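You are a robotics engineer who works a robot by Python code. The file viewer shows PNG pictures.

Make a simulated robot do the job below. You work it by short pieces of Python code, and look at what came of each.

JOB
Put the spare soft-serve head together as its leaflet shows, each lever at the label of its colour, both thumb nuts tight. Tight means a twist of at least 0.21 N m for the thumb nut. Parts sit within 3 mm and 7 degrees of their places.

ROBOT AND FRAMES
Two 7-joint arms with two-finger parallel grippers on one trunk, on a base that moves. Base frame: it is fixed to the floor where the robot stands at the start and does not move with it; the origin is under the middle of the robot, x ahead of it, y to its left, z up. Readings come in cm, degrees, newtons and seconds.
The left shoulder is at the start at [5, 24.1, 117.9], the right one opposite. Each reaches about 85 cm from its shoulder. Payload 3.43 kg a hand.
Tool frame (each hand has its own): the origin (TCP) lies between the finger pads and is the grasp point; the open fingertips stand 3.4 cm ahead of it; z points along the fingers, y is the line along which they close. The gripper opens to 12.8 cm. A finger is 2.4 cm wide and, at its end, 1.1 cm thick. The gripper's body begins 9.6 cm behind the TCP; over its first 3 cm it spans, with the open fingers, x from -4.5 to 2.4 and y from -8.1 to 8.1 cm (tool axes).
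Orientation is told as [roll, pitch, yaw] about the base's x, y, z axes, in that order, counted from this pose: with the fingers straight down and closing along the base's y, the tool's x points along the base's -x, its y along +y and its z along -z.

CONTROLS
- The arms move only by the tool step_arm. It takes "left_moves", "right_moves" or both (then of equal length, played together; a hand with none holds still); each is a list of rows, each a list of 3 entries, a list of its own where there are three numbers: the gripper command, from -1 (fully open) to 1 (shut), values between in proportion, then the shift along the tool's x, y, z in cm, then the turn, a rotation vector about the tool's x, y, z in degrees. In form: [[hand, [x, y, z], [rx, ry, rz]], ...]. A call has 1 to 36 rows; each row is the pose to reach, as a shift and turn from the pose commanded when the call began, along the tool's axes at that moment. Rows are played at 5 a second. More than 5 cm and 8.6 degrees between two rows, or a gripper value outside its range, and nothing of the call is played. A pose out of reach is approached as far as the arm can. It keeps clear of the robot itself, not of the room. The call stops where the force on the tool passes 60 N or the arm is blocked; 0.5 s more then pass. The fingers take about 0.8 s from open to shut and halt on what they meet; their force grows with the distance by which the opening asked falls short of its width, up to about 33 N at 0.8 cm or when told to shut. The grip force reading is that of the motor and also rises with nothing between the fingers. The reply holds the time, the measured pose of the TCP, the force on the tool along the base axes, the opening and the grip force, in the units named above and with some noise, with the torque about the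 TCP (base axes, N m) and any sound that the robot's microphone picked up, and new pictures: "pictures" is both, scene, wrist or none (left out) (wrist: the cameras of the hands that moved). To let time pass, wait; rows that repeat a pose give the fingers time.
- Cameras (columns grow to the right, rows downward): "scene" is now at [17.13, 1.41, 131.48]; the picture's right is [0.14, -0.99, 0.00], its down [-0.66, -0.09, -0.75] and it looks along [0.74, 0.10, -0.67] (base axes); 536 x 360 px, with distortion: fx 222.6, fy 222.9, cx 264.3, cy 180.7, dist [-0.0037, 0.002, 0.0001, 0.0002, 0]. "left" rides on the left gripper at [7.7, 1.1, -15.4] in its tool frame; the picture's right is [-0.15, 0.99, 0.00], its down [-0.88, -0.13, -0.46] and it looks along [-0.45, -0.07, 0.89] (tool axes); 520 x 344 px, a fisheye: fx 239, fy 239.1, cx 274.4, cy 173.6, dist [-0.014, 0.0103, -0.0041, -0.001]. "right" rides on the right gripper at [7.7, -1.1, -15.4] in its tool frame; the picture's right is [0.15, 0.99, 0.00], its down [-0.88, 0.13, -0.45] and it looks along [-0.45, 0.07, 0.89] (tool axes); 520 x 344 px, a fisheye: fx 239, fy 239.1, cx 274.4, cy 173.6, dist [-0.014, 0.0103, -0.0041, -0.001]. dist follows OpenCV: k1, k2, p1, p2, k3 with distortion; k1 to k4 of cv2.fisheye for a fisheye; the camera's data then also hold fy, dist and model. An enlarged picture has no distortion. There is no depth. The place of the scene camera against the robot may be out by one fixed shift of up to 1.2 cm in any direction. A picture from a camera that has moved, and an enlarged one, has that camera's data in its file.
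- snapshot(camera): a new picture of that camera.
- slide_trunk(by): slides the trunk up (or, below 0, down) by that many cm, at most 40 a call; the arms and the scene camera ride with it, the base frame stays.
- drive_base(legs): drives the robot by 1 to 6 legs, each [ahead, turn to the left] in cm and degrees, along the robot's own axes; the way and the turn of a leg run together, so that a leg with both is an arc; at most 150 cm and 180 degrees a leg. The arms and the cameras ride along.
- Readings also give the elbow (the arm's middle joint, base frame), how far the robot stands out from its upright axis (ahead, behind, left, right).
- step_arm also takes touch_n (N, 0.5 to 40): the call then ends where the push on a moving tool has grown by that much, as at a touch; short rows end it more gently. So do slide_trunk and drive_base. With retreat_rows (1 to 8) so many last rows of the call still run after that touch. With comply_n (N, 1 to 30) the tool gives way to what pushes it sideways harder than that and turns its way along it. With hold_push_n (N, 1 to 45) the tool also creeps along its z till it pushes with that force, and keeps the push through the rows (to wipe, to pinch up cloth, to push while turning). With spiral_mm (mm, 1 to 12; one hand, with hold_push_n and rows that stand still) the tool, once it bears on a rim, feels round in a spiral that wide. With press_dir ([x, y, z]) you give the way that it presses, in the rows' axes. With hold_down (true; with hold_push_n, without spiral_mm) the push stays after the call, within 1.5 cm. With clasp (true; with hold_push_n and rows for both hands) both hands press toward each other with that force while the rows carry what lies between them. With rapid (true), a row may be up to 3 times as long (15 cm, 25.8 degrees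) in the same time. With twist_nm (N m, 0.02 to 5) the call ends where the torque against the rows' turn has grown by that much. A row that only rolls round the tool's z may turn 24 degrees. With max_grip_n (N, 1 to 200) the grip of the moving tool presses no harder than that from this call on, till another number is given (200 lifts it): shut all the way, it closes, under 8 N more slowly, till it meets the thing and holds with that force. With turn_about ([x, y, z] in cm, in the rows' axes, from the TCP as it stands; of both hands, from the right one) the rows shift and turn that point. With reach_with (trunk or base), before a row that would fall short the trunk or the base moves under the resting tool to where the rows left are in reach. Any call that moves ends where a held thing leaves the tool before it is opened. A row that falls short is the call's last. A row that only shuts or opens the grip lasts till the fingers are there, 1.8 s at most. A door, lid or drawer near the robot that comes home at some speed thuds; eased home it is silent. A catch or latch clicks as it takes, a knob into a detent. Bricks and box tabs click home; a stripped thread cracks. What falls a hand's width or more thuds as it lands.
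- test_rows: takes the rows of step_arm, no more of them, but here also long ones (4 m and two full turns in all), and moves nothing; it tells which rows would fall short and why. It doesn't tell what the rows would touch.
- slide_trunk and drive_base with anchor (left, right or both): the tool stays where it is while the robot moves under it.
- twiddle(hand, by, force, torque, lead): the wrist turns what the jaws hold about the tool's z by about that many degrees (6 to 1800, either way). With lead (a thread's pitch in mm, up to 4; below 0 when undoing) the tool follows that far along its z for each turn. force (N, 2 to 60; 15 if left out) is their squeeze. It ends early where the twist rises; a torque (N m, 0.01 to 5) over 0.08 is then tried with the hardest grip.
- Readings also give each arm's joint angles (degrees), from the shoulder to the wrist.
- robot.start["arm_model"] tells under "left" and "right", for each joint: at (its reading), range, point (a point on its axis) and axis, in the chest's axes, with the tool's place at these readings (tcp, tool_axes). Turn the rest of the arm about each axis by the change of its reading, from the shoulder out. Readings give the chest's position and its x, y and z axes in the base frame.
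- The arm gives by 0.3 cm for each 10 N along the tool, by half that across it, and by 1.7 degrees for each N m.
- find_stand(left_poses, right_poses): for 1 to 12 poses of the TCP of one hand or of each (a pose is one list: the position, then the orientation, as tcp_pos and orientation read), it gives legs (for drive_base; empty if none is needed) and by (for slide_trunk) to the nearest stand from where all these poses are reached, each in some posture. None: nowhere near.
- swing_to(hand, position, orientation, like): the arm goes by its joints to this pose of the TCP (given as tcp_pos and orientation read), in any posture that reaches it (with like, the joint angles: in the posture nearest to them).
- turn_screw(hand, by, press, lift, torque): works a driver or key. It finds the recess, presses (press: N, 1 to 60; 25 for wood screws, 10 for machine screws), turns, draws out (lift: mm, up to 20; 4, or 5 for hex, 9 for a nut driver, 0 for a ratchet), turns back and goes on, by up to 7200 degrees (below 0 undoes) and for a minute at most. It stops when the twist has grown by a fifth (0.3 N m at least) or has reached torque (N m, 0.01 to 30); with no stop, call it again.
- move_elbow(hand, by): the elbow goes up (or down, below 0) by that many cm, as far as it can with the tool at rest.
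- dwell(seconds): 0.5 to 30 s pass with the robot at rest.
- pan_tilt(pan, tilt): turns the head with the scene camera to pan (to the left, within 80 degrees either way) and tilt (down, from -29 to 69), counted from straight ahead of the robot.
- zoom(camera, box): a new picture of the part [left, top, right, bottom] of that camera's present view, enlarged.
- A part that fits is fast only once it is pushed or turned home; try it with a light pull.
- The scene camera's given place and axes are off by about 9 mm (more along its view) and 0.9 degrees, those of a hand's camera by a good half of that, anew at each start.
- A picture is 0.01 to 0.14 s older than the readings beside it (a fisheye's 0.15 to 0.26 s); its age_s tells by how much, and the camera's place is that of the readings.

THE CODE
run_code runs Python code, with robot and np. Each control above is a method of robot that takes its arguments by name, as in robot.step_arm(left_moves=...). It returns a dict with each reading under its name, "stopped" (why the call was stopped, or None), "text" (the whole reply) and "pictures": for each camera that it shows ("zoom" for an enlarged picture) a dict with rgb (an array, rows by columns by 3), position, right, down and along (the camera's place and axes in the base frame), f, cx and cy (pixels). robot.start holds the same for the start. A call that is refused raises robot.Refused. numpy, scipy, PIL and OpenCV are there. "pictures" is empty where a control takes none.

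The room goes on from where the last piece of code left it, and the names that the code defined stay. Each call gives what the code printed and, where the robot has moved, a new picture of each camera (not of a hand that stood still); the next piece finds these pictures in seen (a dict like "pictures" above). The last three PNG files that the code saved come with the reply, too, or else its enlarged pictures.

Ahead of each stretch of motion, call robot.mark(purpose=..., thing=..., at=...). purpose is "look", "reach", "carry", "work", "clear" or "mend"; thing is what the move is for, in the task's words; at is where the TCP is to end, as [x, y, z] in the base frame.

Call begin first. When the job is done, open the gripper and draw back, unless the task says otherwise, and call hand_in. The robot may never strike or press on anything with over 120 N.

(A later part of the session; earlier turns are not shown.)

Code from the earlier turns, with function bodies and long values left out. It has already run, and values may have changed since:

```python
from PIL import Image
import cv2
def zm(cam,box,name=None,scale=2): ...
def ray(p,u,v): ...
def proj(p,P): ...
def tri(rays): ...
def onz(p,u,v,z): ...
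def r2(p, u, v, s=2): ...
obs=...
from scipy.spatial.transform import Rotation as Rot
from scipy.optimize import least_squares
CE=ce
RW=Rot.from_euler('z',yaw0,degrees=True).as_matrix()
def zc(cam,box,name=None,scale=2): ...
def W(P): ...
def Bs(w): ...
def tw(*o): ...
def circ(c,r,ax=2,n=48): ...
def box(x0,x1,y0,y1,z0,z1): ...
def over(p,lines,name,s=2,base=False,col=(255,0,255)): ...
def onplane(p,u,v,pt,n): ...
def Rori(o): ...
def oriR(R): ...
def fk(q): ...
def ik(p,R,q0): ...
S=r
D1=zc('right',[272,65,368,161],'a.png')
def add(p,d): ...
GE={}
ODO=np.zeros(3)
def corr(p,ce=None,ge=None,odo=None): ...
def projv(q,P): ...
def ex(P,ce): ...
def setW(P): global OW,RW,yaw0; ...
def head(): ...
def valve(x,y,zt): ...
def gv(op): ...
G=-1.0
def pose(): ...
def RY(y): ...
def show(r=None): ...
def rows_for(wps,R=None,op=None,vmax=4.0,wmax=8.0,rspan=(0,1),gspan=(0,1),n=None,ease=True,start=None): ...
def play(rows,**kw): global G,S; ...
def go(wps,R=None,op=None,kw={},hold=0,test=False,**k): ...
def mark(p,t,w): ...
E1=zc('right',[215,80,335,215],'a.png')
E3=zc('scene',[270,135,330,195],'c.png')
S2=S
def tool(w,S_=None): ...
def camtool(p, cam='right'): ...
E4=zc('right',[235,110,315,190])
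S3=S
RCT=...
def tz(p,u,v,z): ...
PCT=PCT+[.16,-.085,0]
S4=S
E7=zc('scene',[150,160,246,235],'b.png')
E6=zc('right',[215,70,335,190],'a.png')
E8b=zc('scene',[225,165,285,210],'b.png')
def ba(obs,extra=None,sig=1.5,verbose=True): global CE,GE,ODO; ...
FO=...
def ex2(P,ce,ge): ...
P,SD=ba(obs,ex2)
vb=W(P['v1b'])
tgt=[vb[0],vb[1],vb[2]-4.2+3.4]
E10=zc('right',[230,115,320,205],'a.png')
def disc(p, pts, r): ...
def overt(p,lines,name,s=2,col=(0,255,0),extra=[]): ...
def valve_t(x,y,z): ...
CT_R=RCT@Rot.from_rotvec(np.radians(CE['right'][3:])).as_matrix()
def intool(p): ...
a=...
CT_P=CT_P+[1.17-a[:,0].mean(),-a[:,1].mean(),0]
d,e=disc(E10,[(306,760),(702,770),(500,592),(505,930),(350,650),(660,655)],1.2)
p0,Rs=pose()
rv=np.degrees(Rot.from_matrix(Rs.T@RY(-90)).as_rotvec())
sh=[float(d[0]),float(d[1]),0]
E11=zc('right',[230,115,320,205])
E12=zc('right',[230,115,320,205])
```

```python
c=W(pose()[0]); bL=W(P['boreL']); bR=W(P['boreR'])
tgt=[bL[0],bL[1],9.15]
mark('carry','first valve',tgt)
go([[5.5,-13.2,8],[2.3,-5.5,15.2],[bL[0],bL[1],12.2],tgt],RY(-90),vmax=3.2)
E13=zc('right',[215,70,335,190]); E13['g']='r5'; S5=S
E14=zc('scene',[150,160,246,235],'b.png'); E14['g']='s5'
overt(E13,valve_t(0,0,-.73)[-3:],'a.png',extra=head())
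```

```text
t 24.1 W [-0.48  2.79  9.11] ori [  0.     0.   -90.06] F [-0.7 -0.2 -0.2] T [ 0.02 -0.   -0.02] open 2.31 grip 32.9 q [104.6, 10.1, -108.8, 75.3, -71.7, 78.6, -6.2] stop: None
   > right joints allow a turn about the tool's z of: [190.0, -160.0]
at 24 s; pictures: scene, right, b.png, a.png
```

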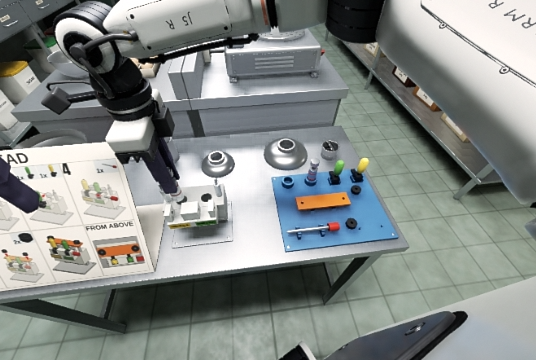

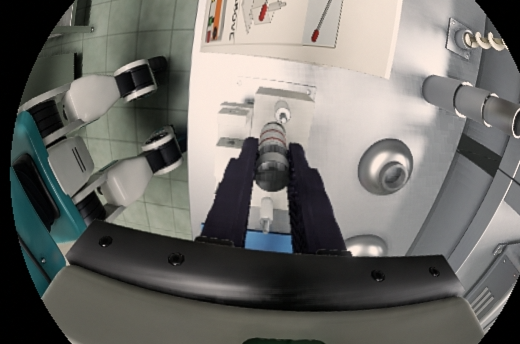

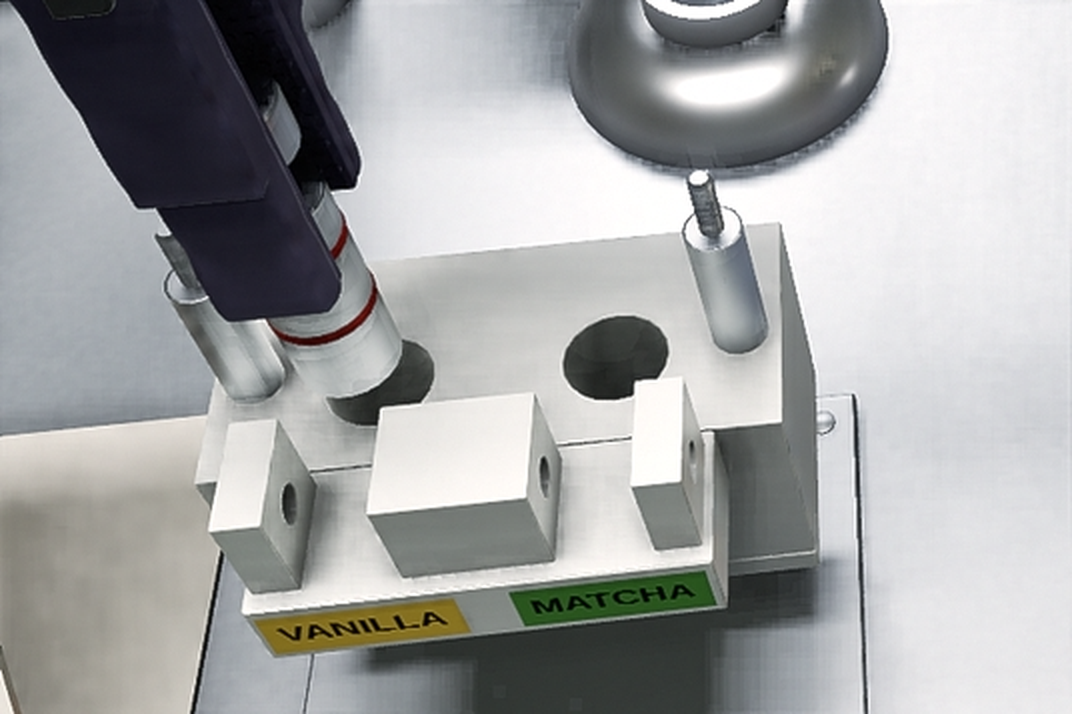

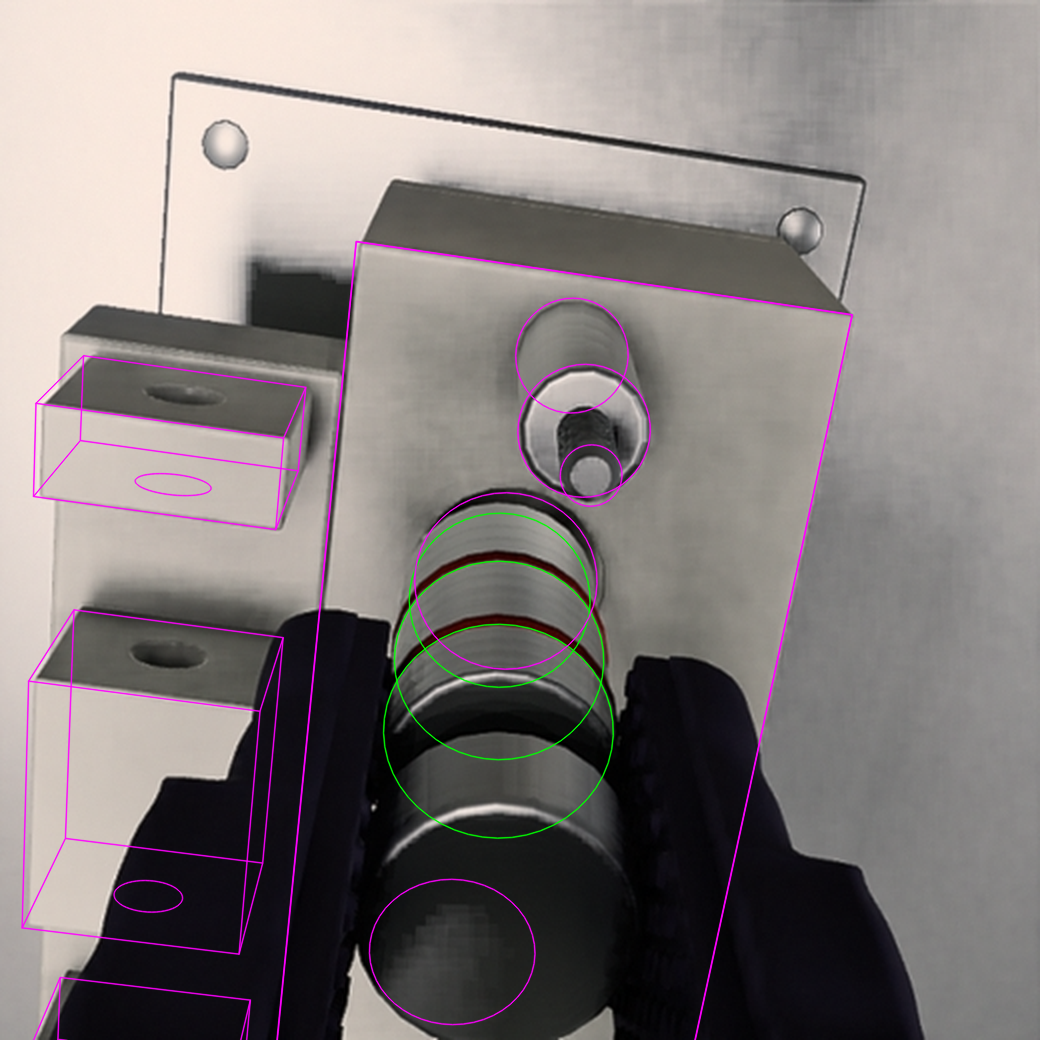

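```python
def pnp(p,d,S_=None,pts=None,verbose=True):
    # tool pose in W from hand-camera features; returns position, R (W axes)
    S_=S_ or S; t0=W(S_['right_tcp_pos']); R_0=RW.T@Rori(S_['right_orientation'])
    X=np.array([(pts[k] if pts and k in pts else W(P[k])) for k in d]); uv=np.array(list(d.values()),float)
    def un(x): return t0+x[:3],Rot.from_rotvec(np.radians(x[3:])).as_matrix()@R_0
    def f(x):
        t,R=un(x); q=intool(p); return np.r_[(((projv(q,(X-t)@R)+.5)*2-.5-uv)/1.5).ravel(),x[:3]/.2,x[3:]/.25]
    s=least_squares(f,np.zeros(6),loss='soft_l1',f_scale=2); t,R=un(s.x)
    if verbose: print('pnp tcp',t.round(2),'ori',oriR(R).round(2),'dx',s.x.round(2),'res',(s.fun[:-6].reshape(-1,2)*1.5).round(0).tolist())
    return t,R
def ovw(p,t,R,wl=[],tl=[],name='a.png',s=2):
    # overlay W-lines and tool-lines with a known tool pose in W
    q=intool(p); im=np.array(Image.fromarray(p['rgb']).resize((p['rgb'].shape[1]*s,p['rgb'].shape[0]*s),Image.LANCZOS))
    for LL,cc in (([(np.array(L)-t)@R for L in wl],(255,0,255)),(tl,(0,255,0))):
        for L in LL:
            pts=(projv(q,np.array(L))+.5)*s-.5; cv2.polylines(im,[np.round(pts*16).astype(np.int32)],False,cc,1,cv2.LINE_AA,4)
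    Image.fromarray(im).save(name)
d13=dict(bsFL=(225,144),bodyFL=(359,242),bodyBL=(852,315),shL=(585,432),studL=(591,476),lFLt=(41,405),lBLt=(288,438),lFRt=(40,496),lBRt=(281,529),midFLt=(34,681))
add(D1,dict(bodyBL=(643,1011))); add(E13,d13)
P,SD=ba(obs,ex2,verbose=False); setW(P); bL=W(P['boreL']); bR=W(P['boreR']); print(bL,bR)
t,R=pnp(E13,d13)
print('bottom',t+R@[0.03,0,8.12])
E15=zc('right',[250,105,300,155]); ovw(E15,t,R,[circ(bL,1.245)],[circ([0.03,0,8.12],1.2)])
E16=zc('scene',[165,180,205,210]); over(E16,[circ(bL,1.245),circ(t+R@[0.03,0,8.12],1.2)],'b.png')
```

```text
yaw0 12.951103308612568 OW [62.11412997 30.4715132  86.98396041]
[-4.04625409e-01  2.83210104e+00  2.52813952e-03] [-4.02574641e-01 -2.80720288e+00 -2.52813952e-03]
pnp tcp [-0.54  2.9   9.23] ori [-2.000e-02  4.000e-02 -9.023e+01] dx [-0.06  0.09  0.1   0.04  0.02 -0.18] res [[-1.0, -0.0], [1.0, 0.0], [1.0, 0.0], [0.0, 0.0], [-0.0, 0.0], [0.0, -1.0], [-0.0, -0.0], [-0.0, 1.0], [-1.0, -0.0], [1.0, 0.0]]
bottom [-0.54385783  2.93372687  1.11260096]
at 24 s; pictures: a.png, b.png
```

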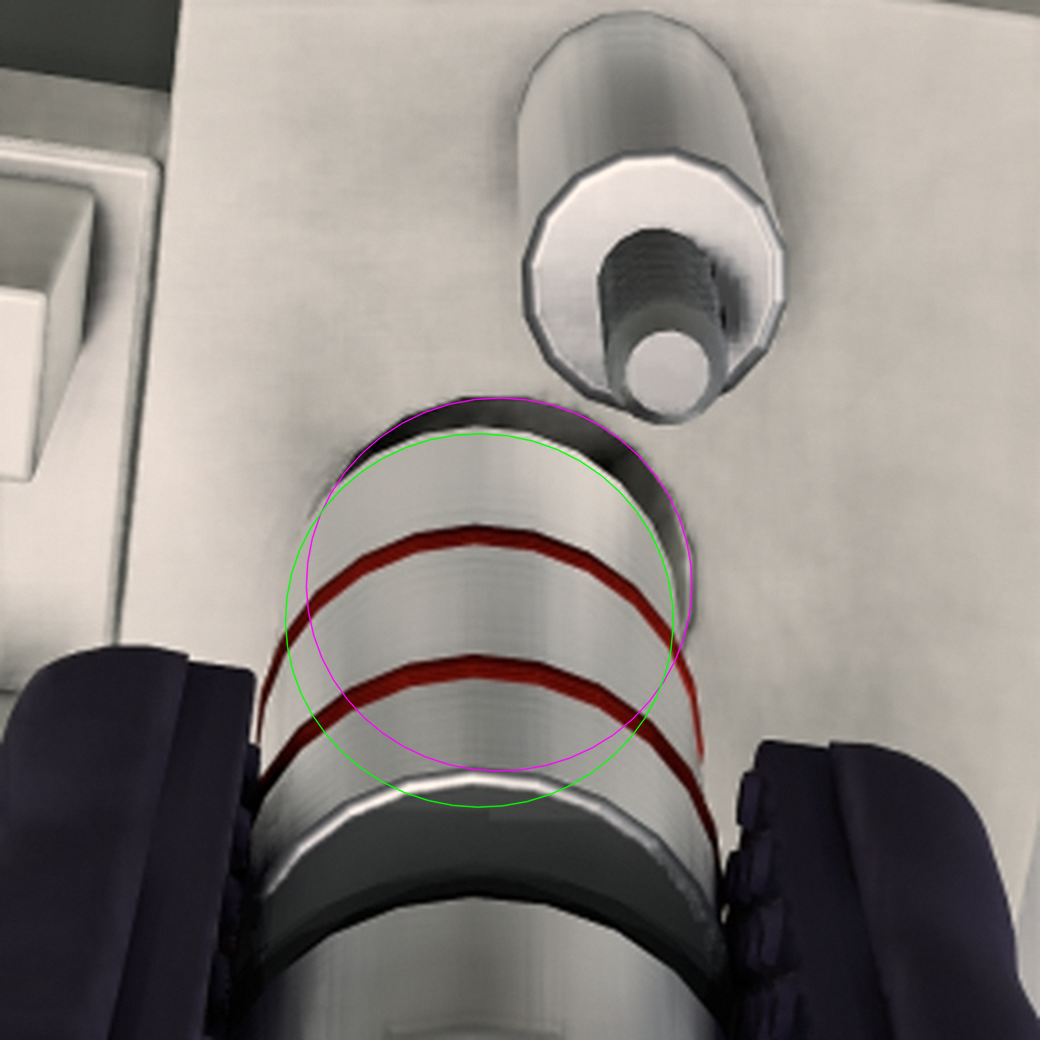

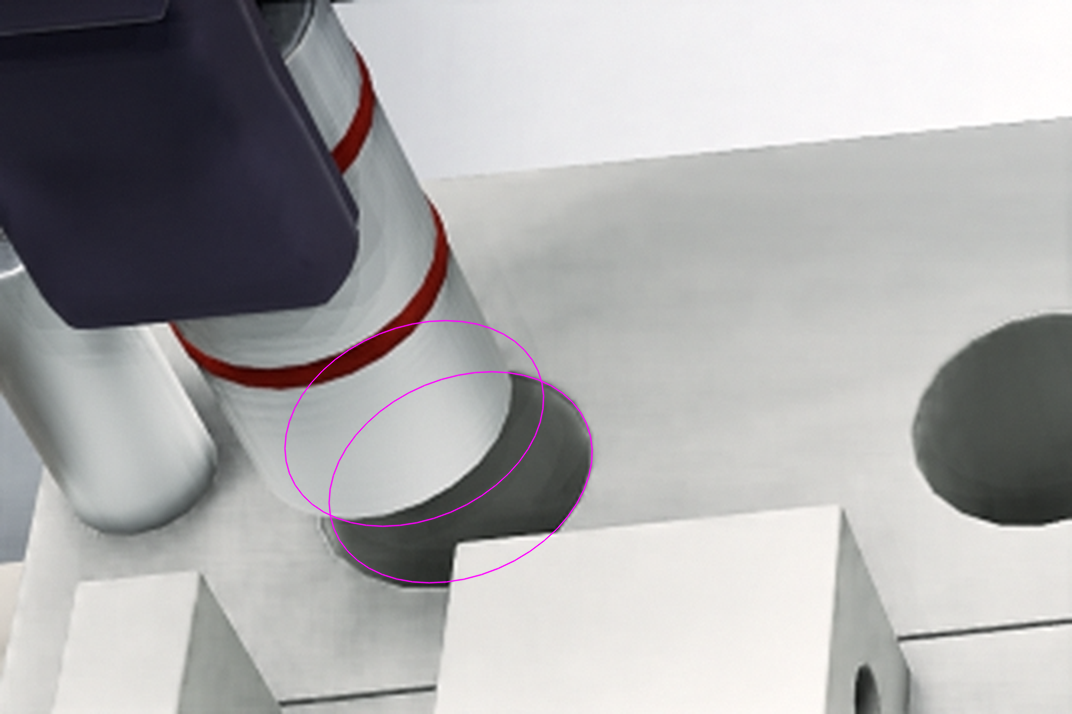

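```python
add(E14,dict(studR=(699,177),boreR=(616,357),midFRt=(531,497),midFLt=(367,514),rFRt=(682,482),bodyFR=(782,423),lFRt=(262,526),lFLt=(209,531),lBRt=(277,420),midBRt=(535,393)))
E16['g']='s5'; add(E16,dict(midBRt=(839,505),midBLt=(456,545),lBRt=(198,571)))
P,SD=ba(obs,ex2,verbose=False); setW(P); bL=W(P['boreL']); bR=W(P['boreR'])
t,R=pnp(E13,d13)
def rayW(p,u,v,t=None,R=None):
    if t is None: o,d=r2(corr(p),u,v); return W(o),RW.T@d
    o,d=r2(intool(p),u,v); return t+R@o,R@d
def fitcirc(rays,r=None,x0=(0,0,0)):
    def f(x):
        rr=r or x[3]; return [np.hypot(*((o+d*(x[2]-o[2])/d[2])[:2]-x[:2]))-rr for o,d in rays]
    s=least_squares(f,list(x0)+([] if r else [1.])); return s.x.round(2),np.round(s.fun,2)
h=[rayW(E15,u,v,t,R) for u,v in ((478,427),(400,443),(555,443),(350,475),(610,475),(655,530))]
s_=[rayW(E16,u,v) for u,v in ((512,385),(505,420),(470,470),(420,503),(355,518),(300,508))]
print(fitcirc(h+s_,1.2,(-.5,3,1))); print(fitcirc(h+s_,None,(-.5,3,1)))
h=[rayW(E15,u,v,t,R) for u,v in ((478,534),(380,560),(580,560),(290,642),(670,642))]
s_=[rayW(E16,u,v) for u,v in ((439,245),(415,305),(350,360),(280,378),(200,360))]
print(fitcirc(h+s_,1.22,(-.5,3,3)))
h=[rayW(E15,u,v,t,R) for u,v in ((490,396),(400,420),(590,420),(660,485),(692,570))]
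s_=[rayW(E16,u,v) for u,v in ((592,450),(570,397),(560,525),(430,589),(350,563),(322,522))]
print('bore',fitcirc(h+s_,None,(-.5,3,0)))
```

```text
yaw0 12.945838276106672 OW [62.1137481  30.47252152 86.98410509]
pnp tcp [-0.54  2.9   9.23] ori [-2.000e-02  4.000e-02 -9.023e+01] dx [-0.06  0.09  0.1   0.04  0.02 -0.18] res [[-1.0, -0.0], [1.0, 0.0], [1.0, 0.0], [0.0, 0.0], [-0.0, 0.0], [0.0, -1.0], [-0.0, -0.0], [-0.0, 1.0], [-1.0, -1.0], [1.0, 0.0]]
(array([-0.59,  3.07,  1.4 ]), array([-0.02, -0.03, -0.01, -0.04,  0.  ,  0.02, -0.02, -0.03, -0.01,
        0.02,  0.03,  0.03]))
(array([-0.57,  3.08,  1.31,  1.16]), array([-0.02, -0.02, -0.02, -0.01,  0.  ,  0.03,  0.01, -0.01, -0.02,
        0.  ,  0.02,  0.04]))
(array([-0.59,  3.08,  3.68]), array([-0.03, -0.06, -0.02, -0.06,  0.02, -0.05, -0.04,  0.03,  0.05,
        0.05]))
bore (array([-0.43,  2.8 ,  0.05,  1.29]), array([ 0.01, -0.  ,  0.01, -0.01, -0.  , -0.  ,  0.01, -0.01,  0.02,
       -0.01, -0.  ]))
at 24 s; pictures: none, as the robot has not moved
```

```python
def rel(ds,op=None,rv=None,**kw):
    # ds: list of shifts in work axes from the commanded pose
    Rs=pose()[1]; rows=[]
    for i,d in enumerate(ds):
        o=op[i] if isinstance(op,(list,tuple)) else op
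        g=G if o is None else (1.0 if o==0 else gv(o))
        r_=[0,0,0] if rv is None else (Rs.T@RW@np.array(rv[i] if np.ndim(rv)==2 else rv,float)).tolist()
        rows.append([g,(Rs.T@RW@np.array(d,float)).tolist(),r_])
    return play(rows,**kw)
mark('work','first valve',[bL[0],bL[1],5.05])
dx,dy=.16,-.25
rel([[dx*.7,dy*.7,-.3],[dx,dy,-.7]]+[[dx,dy,-z] for z in (1.1,1.5,1.9,2.4,2.9,3.4,3.85,4.15)],touch_n=8)
z=zc('scene',[150,170,230,230],'b.png')
```

```text
t 26.7 W [-0.2   2.58  4.91] ori [ -0.1   -0.1  -90.05] F [-0.1  1.6 -0.8] T [-0.01 -0.03  0.01] open 2.31 grip 32.9 q [100.5, 10.2, -110.8, 75.3, -74.6, 74.8, -6.0] stop: None
   > right joints allow a turn about the tool's z of: [190.0, -160.0]
at 27 s; pictures: scene, right, b.png
```

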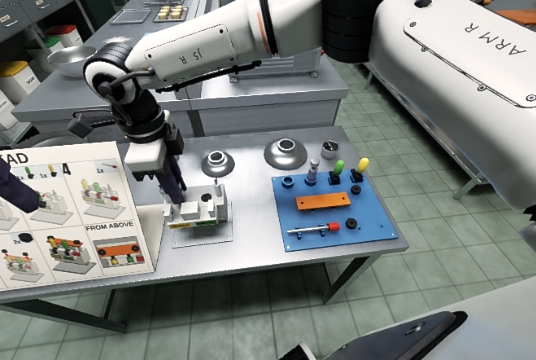

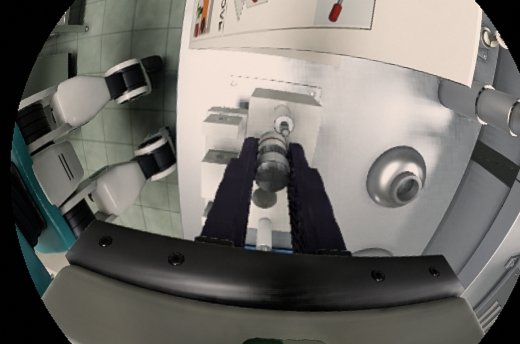

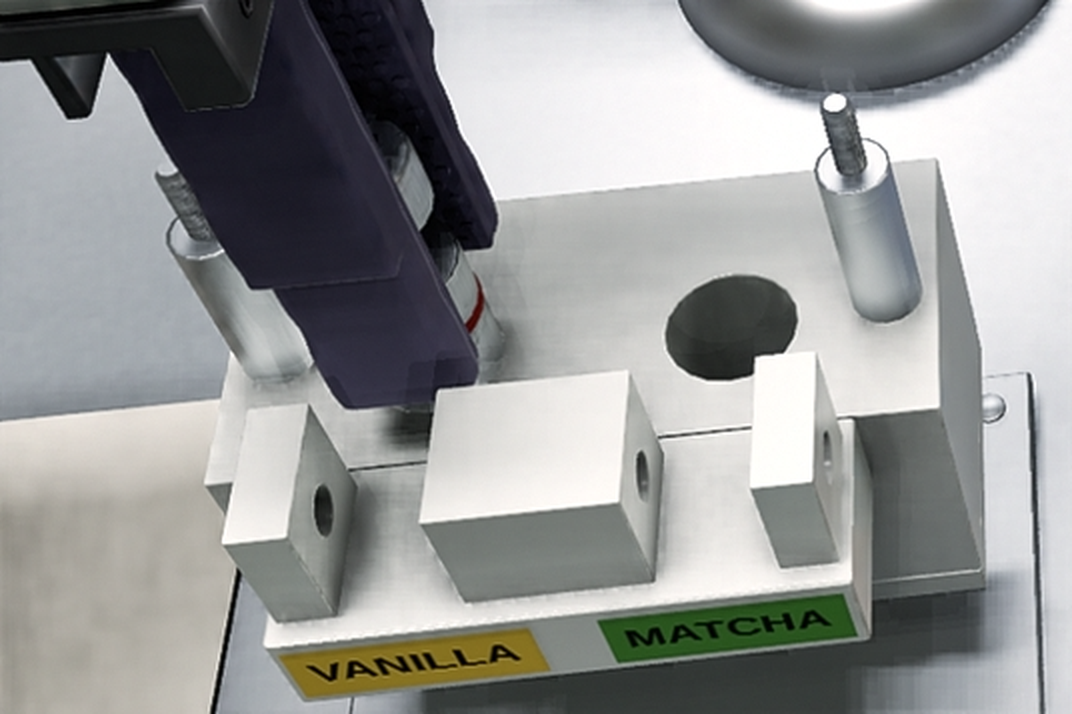

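```python
mark('clear','first valve',[bL[0],bL[1],10.0])
rel([[0,0,0],[0,0,0],[0,0,0],[0,0,.5],[0,0,1.8],[0,0,3.3],[0,0,4.5],[0,0,5.0]],op=2.85)
z=zc('scene',[150,170,230,230],'b.png'); z['g']='s5'
E17=zc('right',[215,70,335,190],'a.png')
over(z,valve(bL[0],bL[1],3.1)[:3],'b.png')
```

```text
t 29.1 W [-0.26  2.56  9.92] ori [ -0.1   -0.1  -90.05] F [-0.5  0.5  0. ] T [0.   0.   0.02] open 2.8 grip 0.1 q [104.9, 11.0, -107.9, 75.7, -71.7, 79.7, -6.4] stop: None
   > right joints allow a turn about the tool's z of: [190.0, -160.0]
at 29 s; pictures: scene, right, a.png, b.png
```

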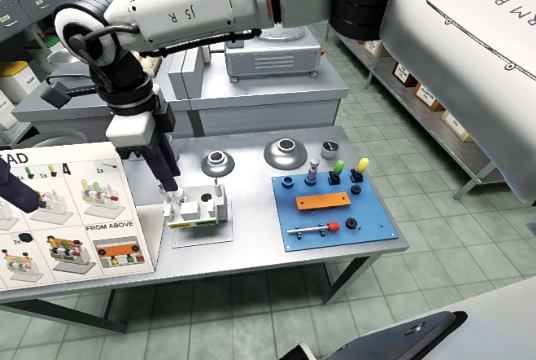

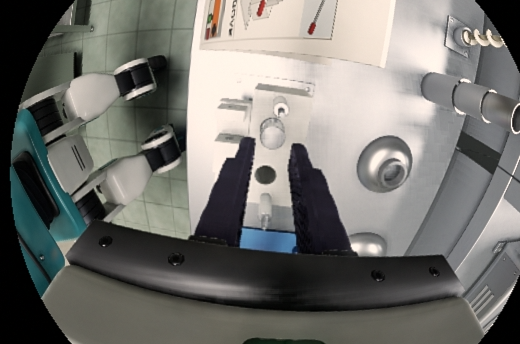

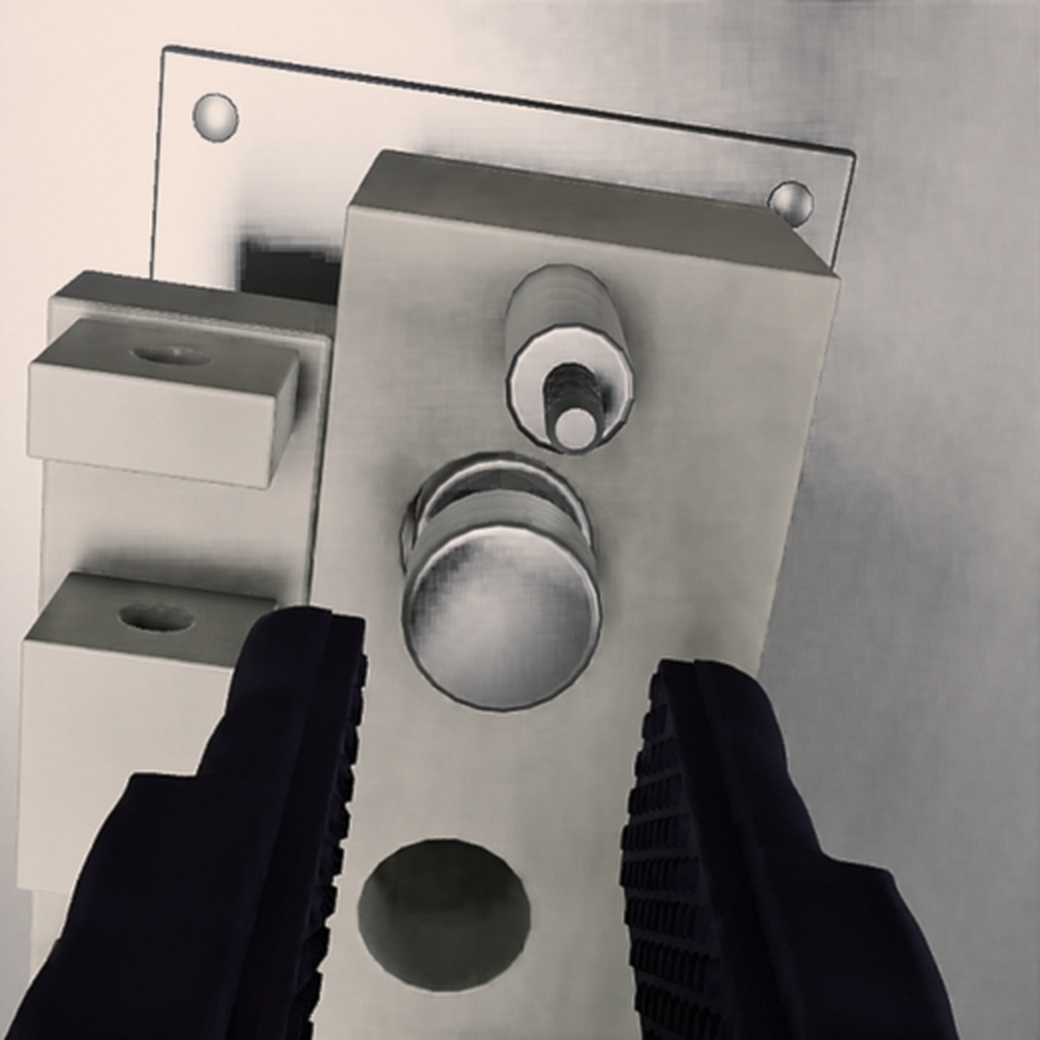

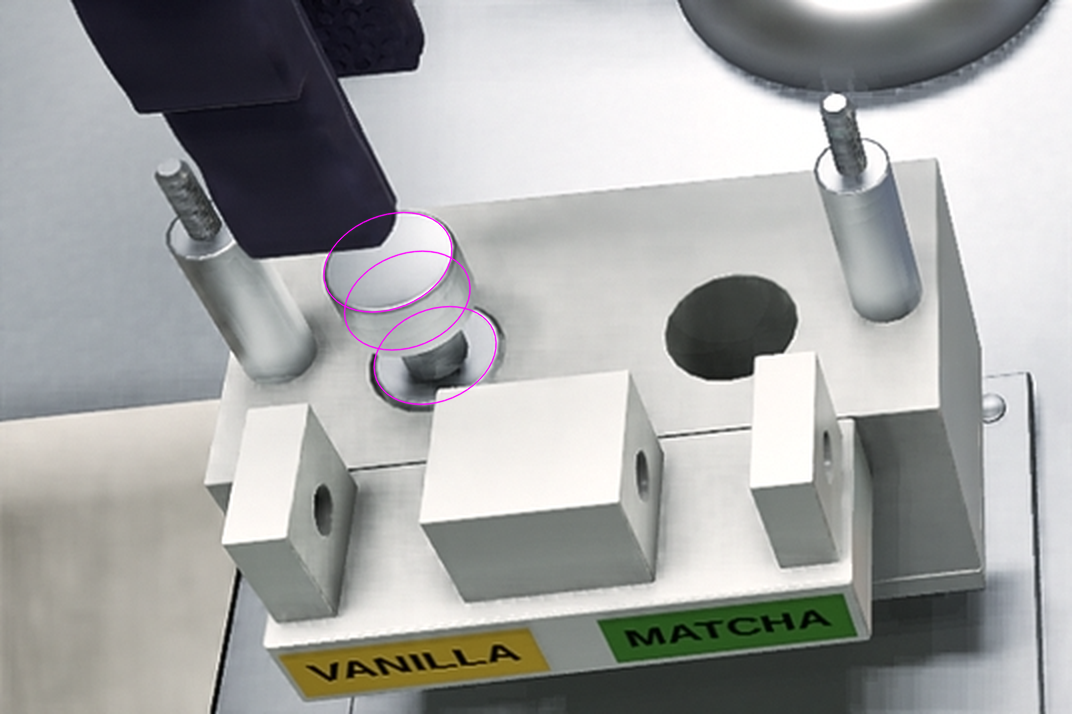

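```python
v2=W(P['v2']); tgt=[v2[0],v2[1],v2[2]-4.15+3.4]
mark('reach','second valve',tgt)
go([[1.2,-4,11.8],[6.5,-22,9.5],[v2[0],v2[1],3.6],tgt],RY(-90),4.2,vmax=4.0,gspan=(0.1,.4))
E18=zc('right',[230,115,320,205]); overt(E18,valve_t(0,0,-.8),'a.png')
```

```text
t 32.4 W [  9.31 -31.89  -2.11] ori [  0.     0.   -90.05] F [-0.1 -0.6 -0.2] T [0.02 0.02 0.03] open 4.21 grip 0.2 q [100.4, 61.2, -121.5, 92.7, -85.7, 67.4, -38.0] stop: None
   > right joints allow a turn about the tool's z of: [210.0, -130.0]
at 32 s; pictures: scene, right, a.png
```

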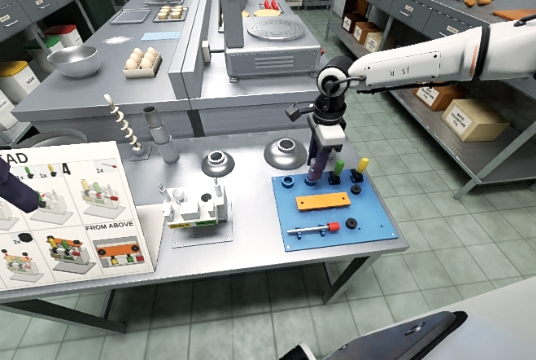

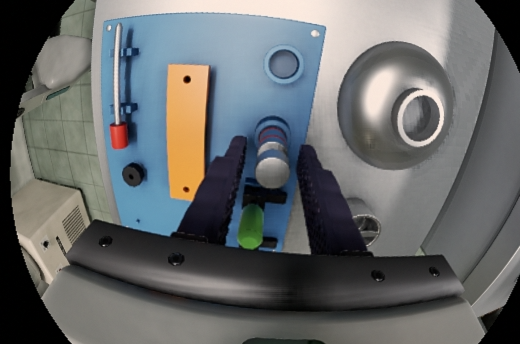

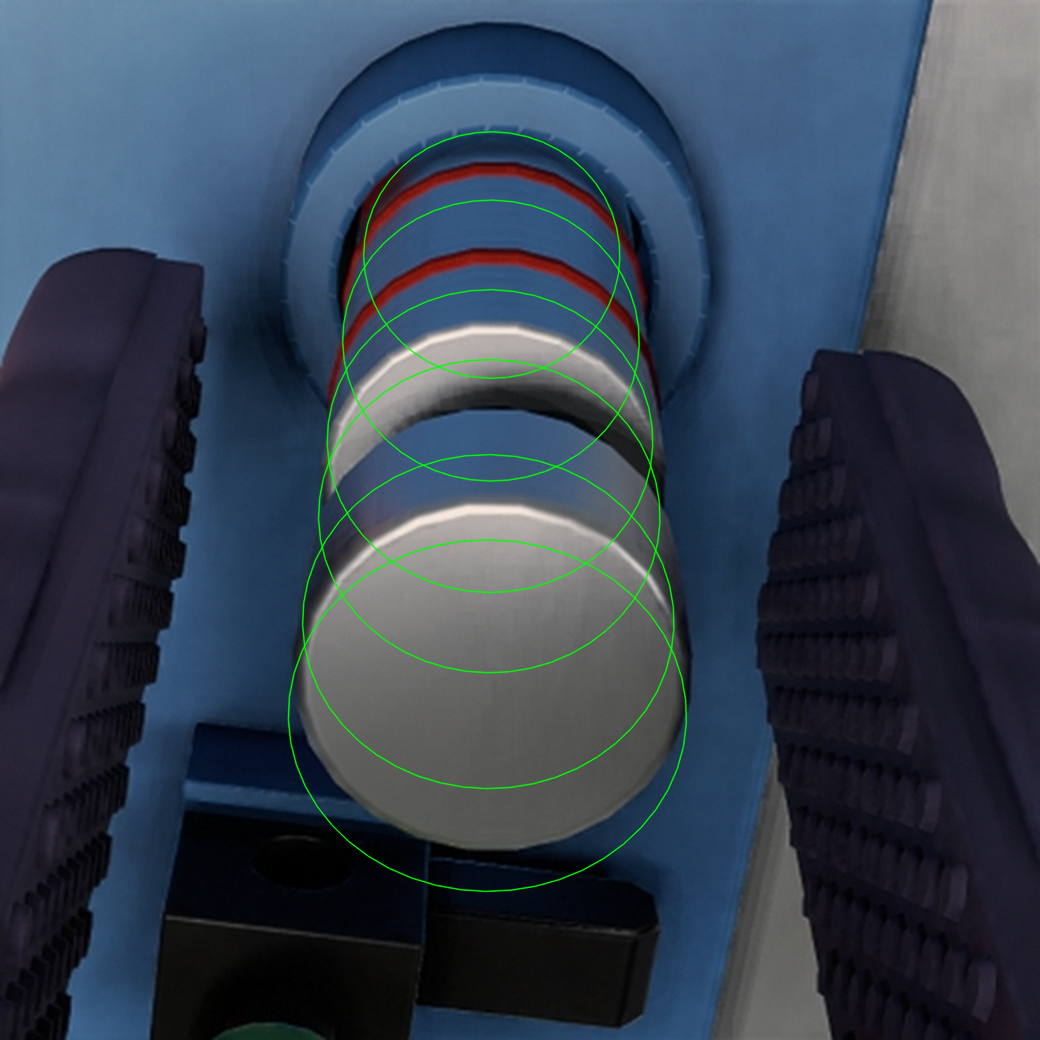

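```python
S6=S; E18['g']='r6'
E19=zc('right',[85,5,215,200],'a.png'); E19['g']='r6'
E20=zc('right',[225,170,305,250],'b.png'); E20['g']='r6'
d,e=disc(E18,[(298,670),(690,685),(492,503),(492,850),(345,562),(645,565)],1.19); print(d,e)
mark('reach','second valve',tgt)
sh=[float(d[0])-.05,float(d[1]),0]
play([[gv(3.2),sh,[0,0,0]],[gv(2.6),sh,[0,0,0]],[1,sh,[0,0,0]],[1,sh,[0,0,0]],[1,sh,[0,0,0]]])
c=W(pose()[0]); tgt=[bR[0],bR[1]-.15,9.1]
mark('carry','second valve',tgt)
go([c+[0,0,3.2],[7,-24,9.5],[2.6,-9,15.2],[bR[0],bR[1]-.15,12.5],tgt],RY(-90),vmax=3.5)
E21=zc('right',[215,50,335,190]); E21['g']='r7'; S7=S
overt(E21,valve_t(0,0,-.8)[-3:],'c.png',extra=head())
```

```text
[ 0.15  0.02 -0.58] [ 0.    0.   -0.01 -0.    0.    0.  ]
t 33.7 W [  9.35 -31.88  -2.01] ori [  0.1    0.   -90.05] F [-0.4  0.1  0.2] T [-0.01  0.04  0.01] open 2.31 grip 32.8 q [100.4, 61.1, -121.5, 92.7, -85.7, 67.4, -37.8] stop: None
   > right joints allow a turn about the tool's z of: [210.0, -130.0]
t 37.5 W [-0.53 -2.76  9.01] ori [  0.1    0.1  -90.05] F [ 0.2  0.9 -0.2] T [ 0.02 -0.    0.  ] open 2.31 grip 33.0 q [106.7, 20.6, -110.1, 88.4, -73.7, 76.9, -4.1] stop: None
   > right joints allow a turn about the tool's z of: [190.0, -170.0]
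at 38 s; pictures: scene, right, a.png, b.png, c.png
```

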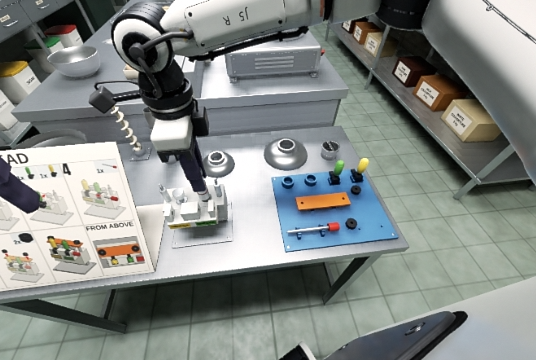

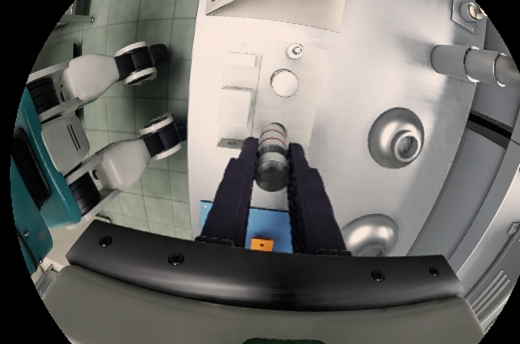

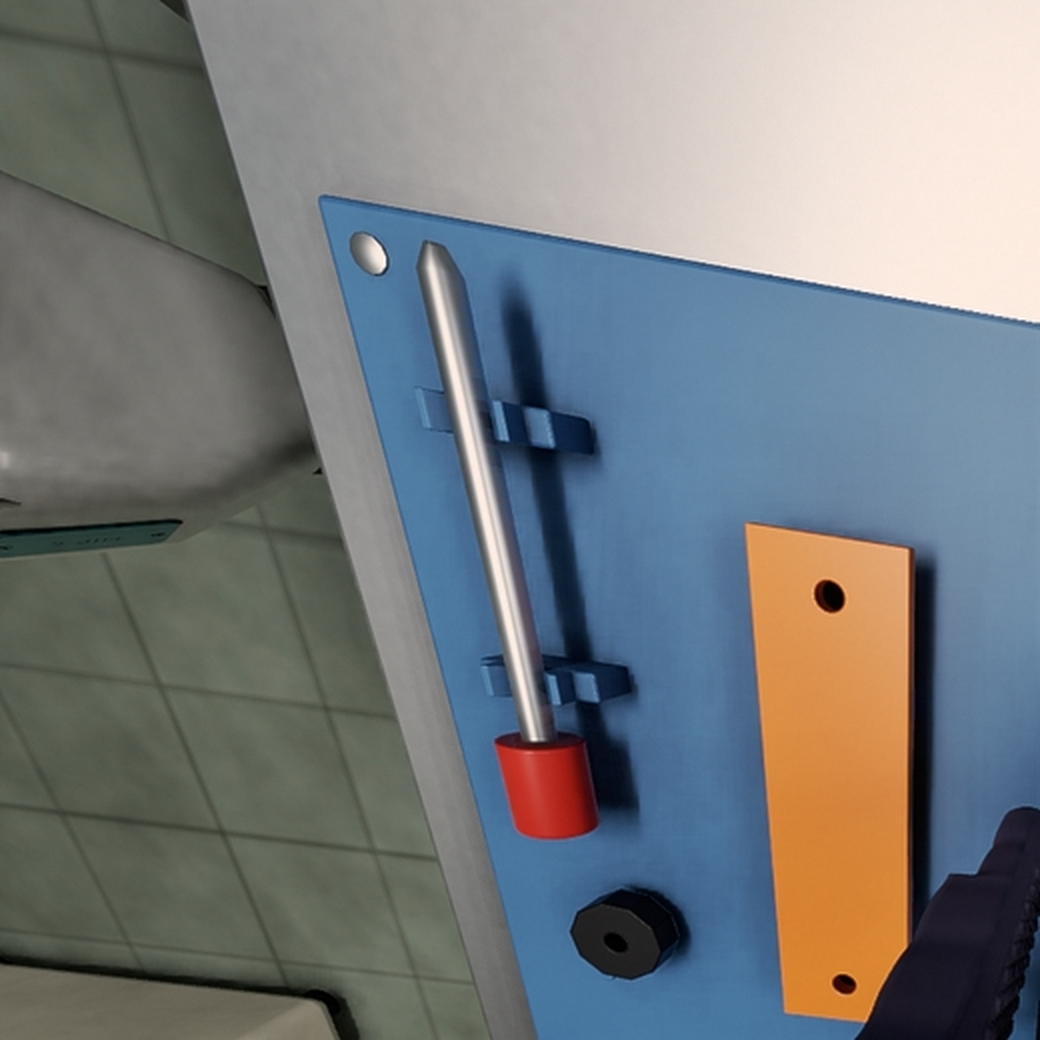

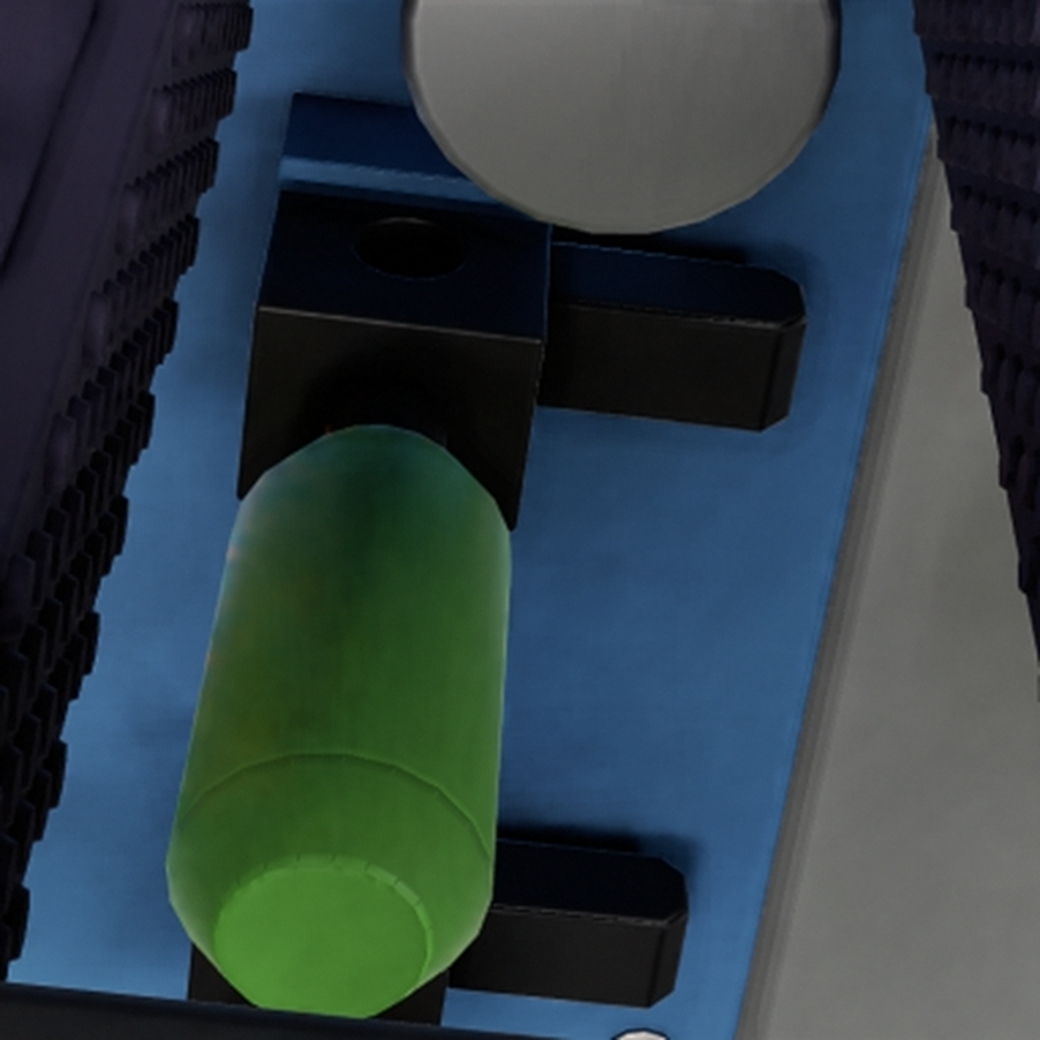

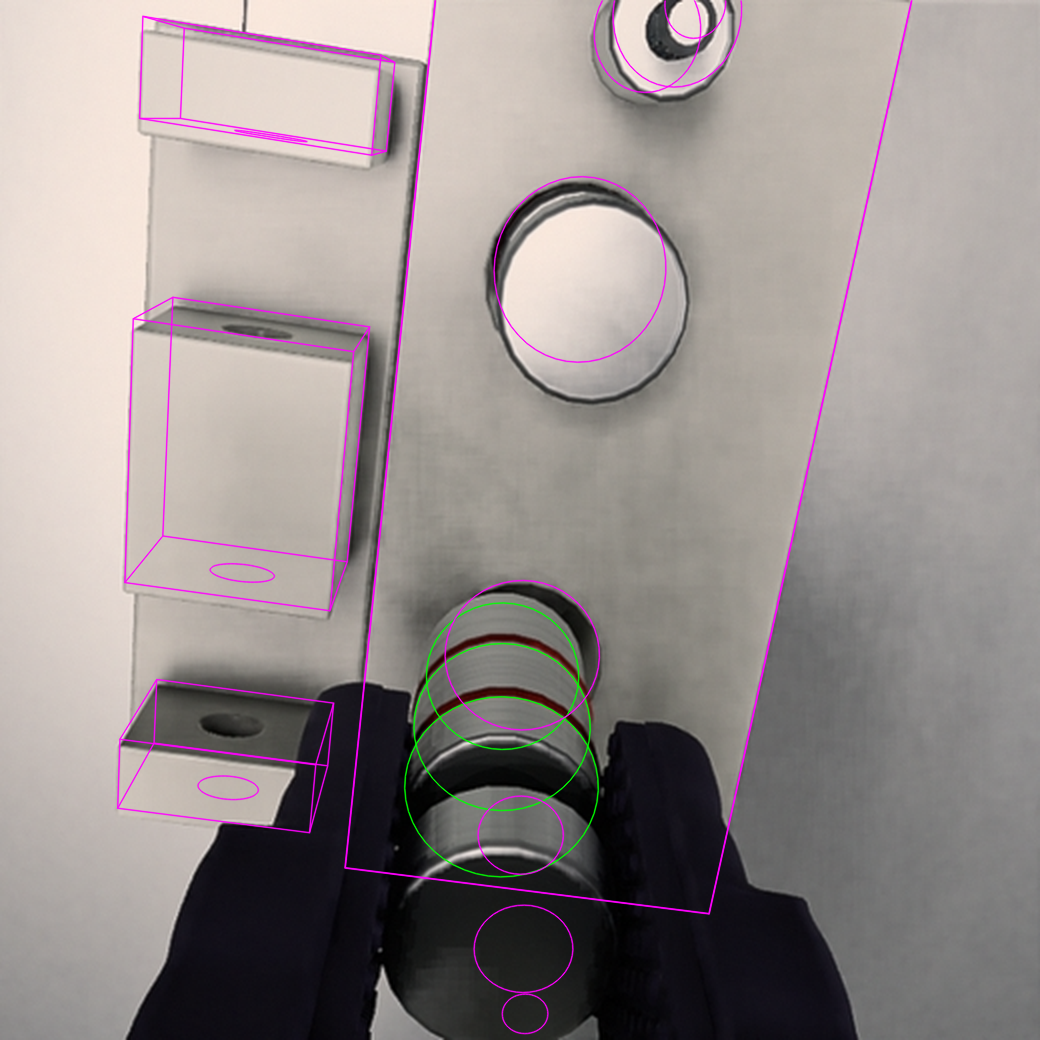

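```python
d21=dict(lFLt=(143,32),lFRt=(139,133),lBRt=(370,168),lBLt=(378,70),midFLt=(133,331),midBLt=(351,362),midFRt=(124,591),midBRt=(329,618),rFLt=(121,745))
t,R=pnp(E21,d21); print(t+R@[.1,0,8.05])
E22=zc('right',[250,105,300,155]); ovw(E22,t,R,[circ(bR,1.28)],[circ([0.05,0,8.1],1.18)])
E23=zc('scene',[186,178,226,208]); E23['g']='s5'; over(E23,[circ(bR,1.28),circ(t+R@[0.05,0,8.1],1.18)],'b.png')
```

```text
pnp tcp [-0.7  -2.72  9.16] ori [ 6.000e-02 -2.000e-02 -9.014e+01] dx [-0.17  0.04  0.16 -0.12  0.04 -0.1 ] res [[-0.0, 0.0], [2.0, 0.0], [-1.0, -1.0], [0.0, -1.0], [1.0, -0.0], [-0.0, -1.0], [1.0, 1.0], [-2.0, 0.0], [-1.0, 1.0]]
[-0.68711984 -2.62756982  1.11455139]
at 38 s; pictures: a.png, b.png
```

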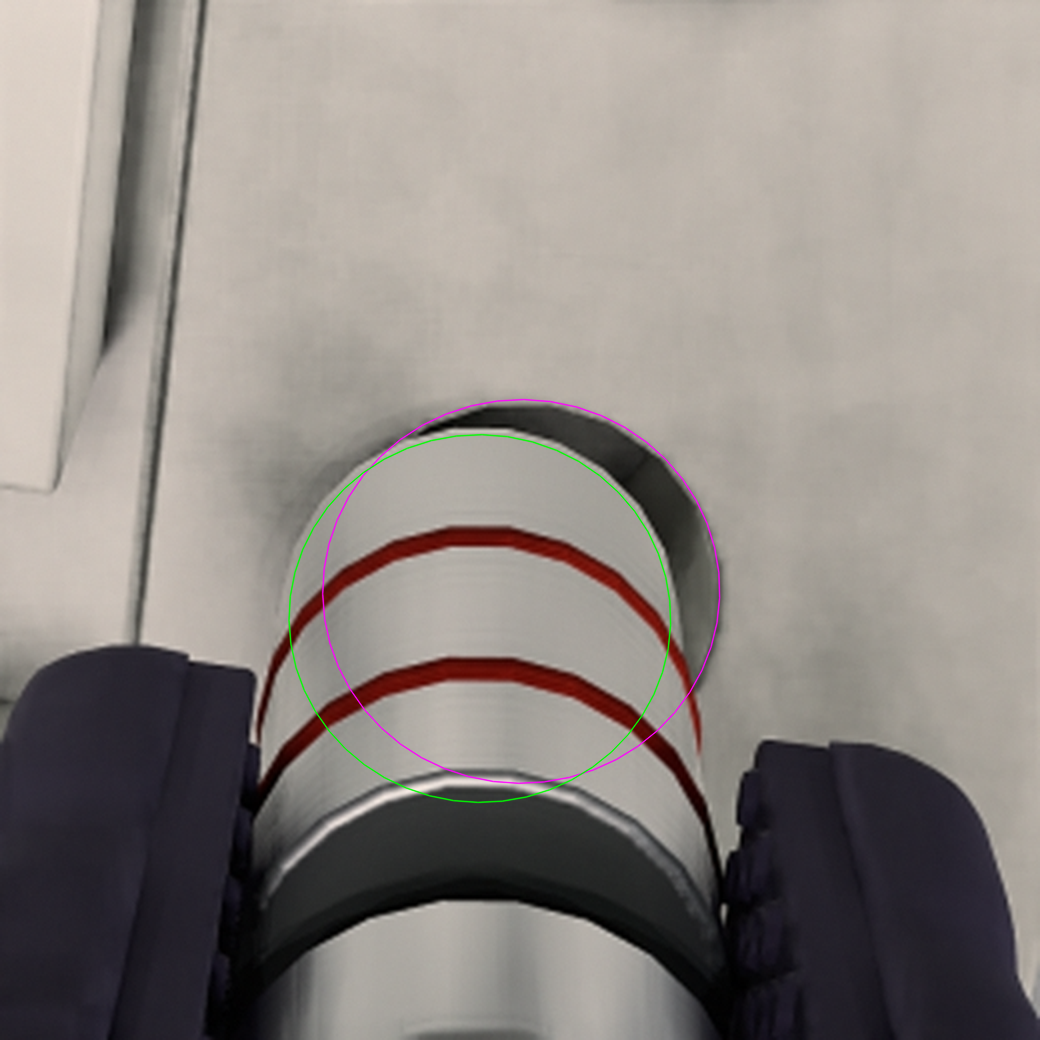

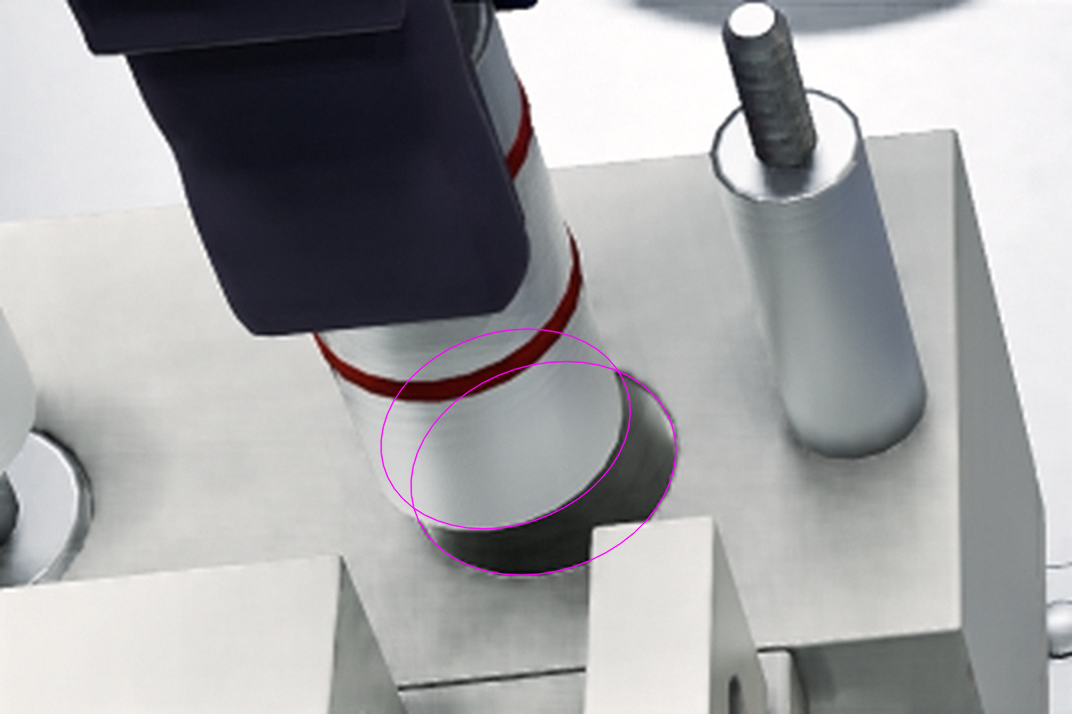

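```python
mark('work','second valve',[bR[0],bR[1],5.05])
dx,dy=.28,-.17
rel([[dx*.7,dy*.7,-.25],[dx,dy,-.6]]+[[dx,dy,-z] for z in (1.0,1.4,1.85,2.35,2.85,3.35,3.8,4.1)],touch_n=8)
if not S['stopped']:
    mark('clear','second valve',[bR[0],bR[1],10.0])
    rel([[0,0,0],[0,0,0],[0,0,0],[0,0,.5],[0,0,1.8],[0,0,3.3],[0,0,4.5],[0,0,5.2]],op=2.85)
z=zc('scene',[150,170,230,230]); z['g']='s5'
over(z,valve(bL[0],bL[1],3.1)[:1]+valve(bR[0],bR[1],3.1)[:1],'b.png')
```

```text
t 40.0 W [-0.26 -2.96  5.13] ori [  0.1   -0.1  -90.05] F [-0.1 -0.3 -0.4] T [ 0.02  0.03 -0.02] open 2.31 grip 33.1 q [103.8, 20.1, -113.1, 88.0, -75.9, 72.6, -4.1] stop: None
   > right joints allow a turn about the tool's z of: [190.0, -170.0]
t 42.4 W [-0.31 -3.08 10.42] ori [  0.1    0.1  -90.15] F [-0.3 -0.  -0.5] T [0.04 0.02 0.01] open 2.81 grip 0.0 q [108.3, 21.0, -109.8, 87.9, -72.3, 78.1, -5.2] stop: None
   > right joints allow a turn about the tool's z of: [190.0, -160.0]
at 42 s; pictures: scene, right, b.png
```

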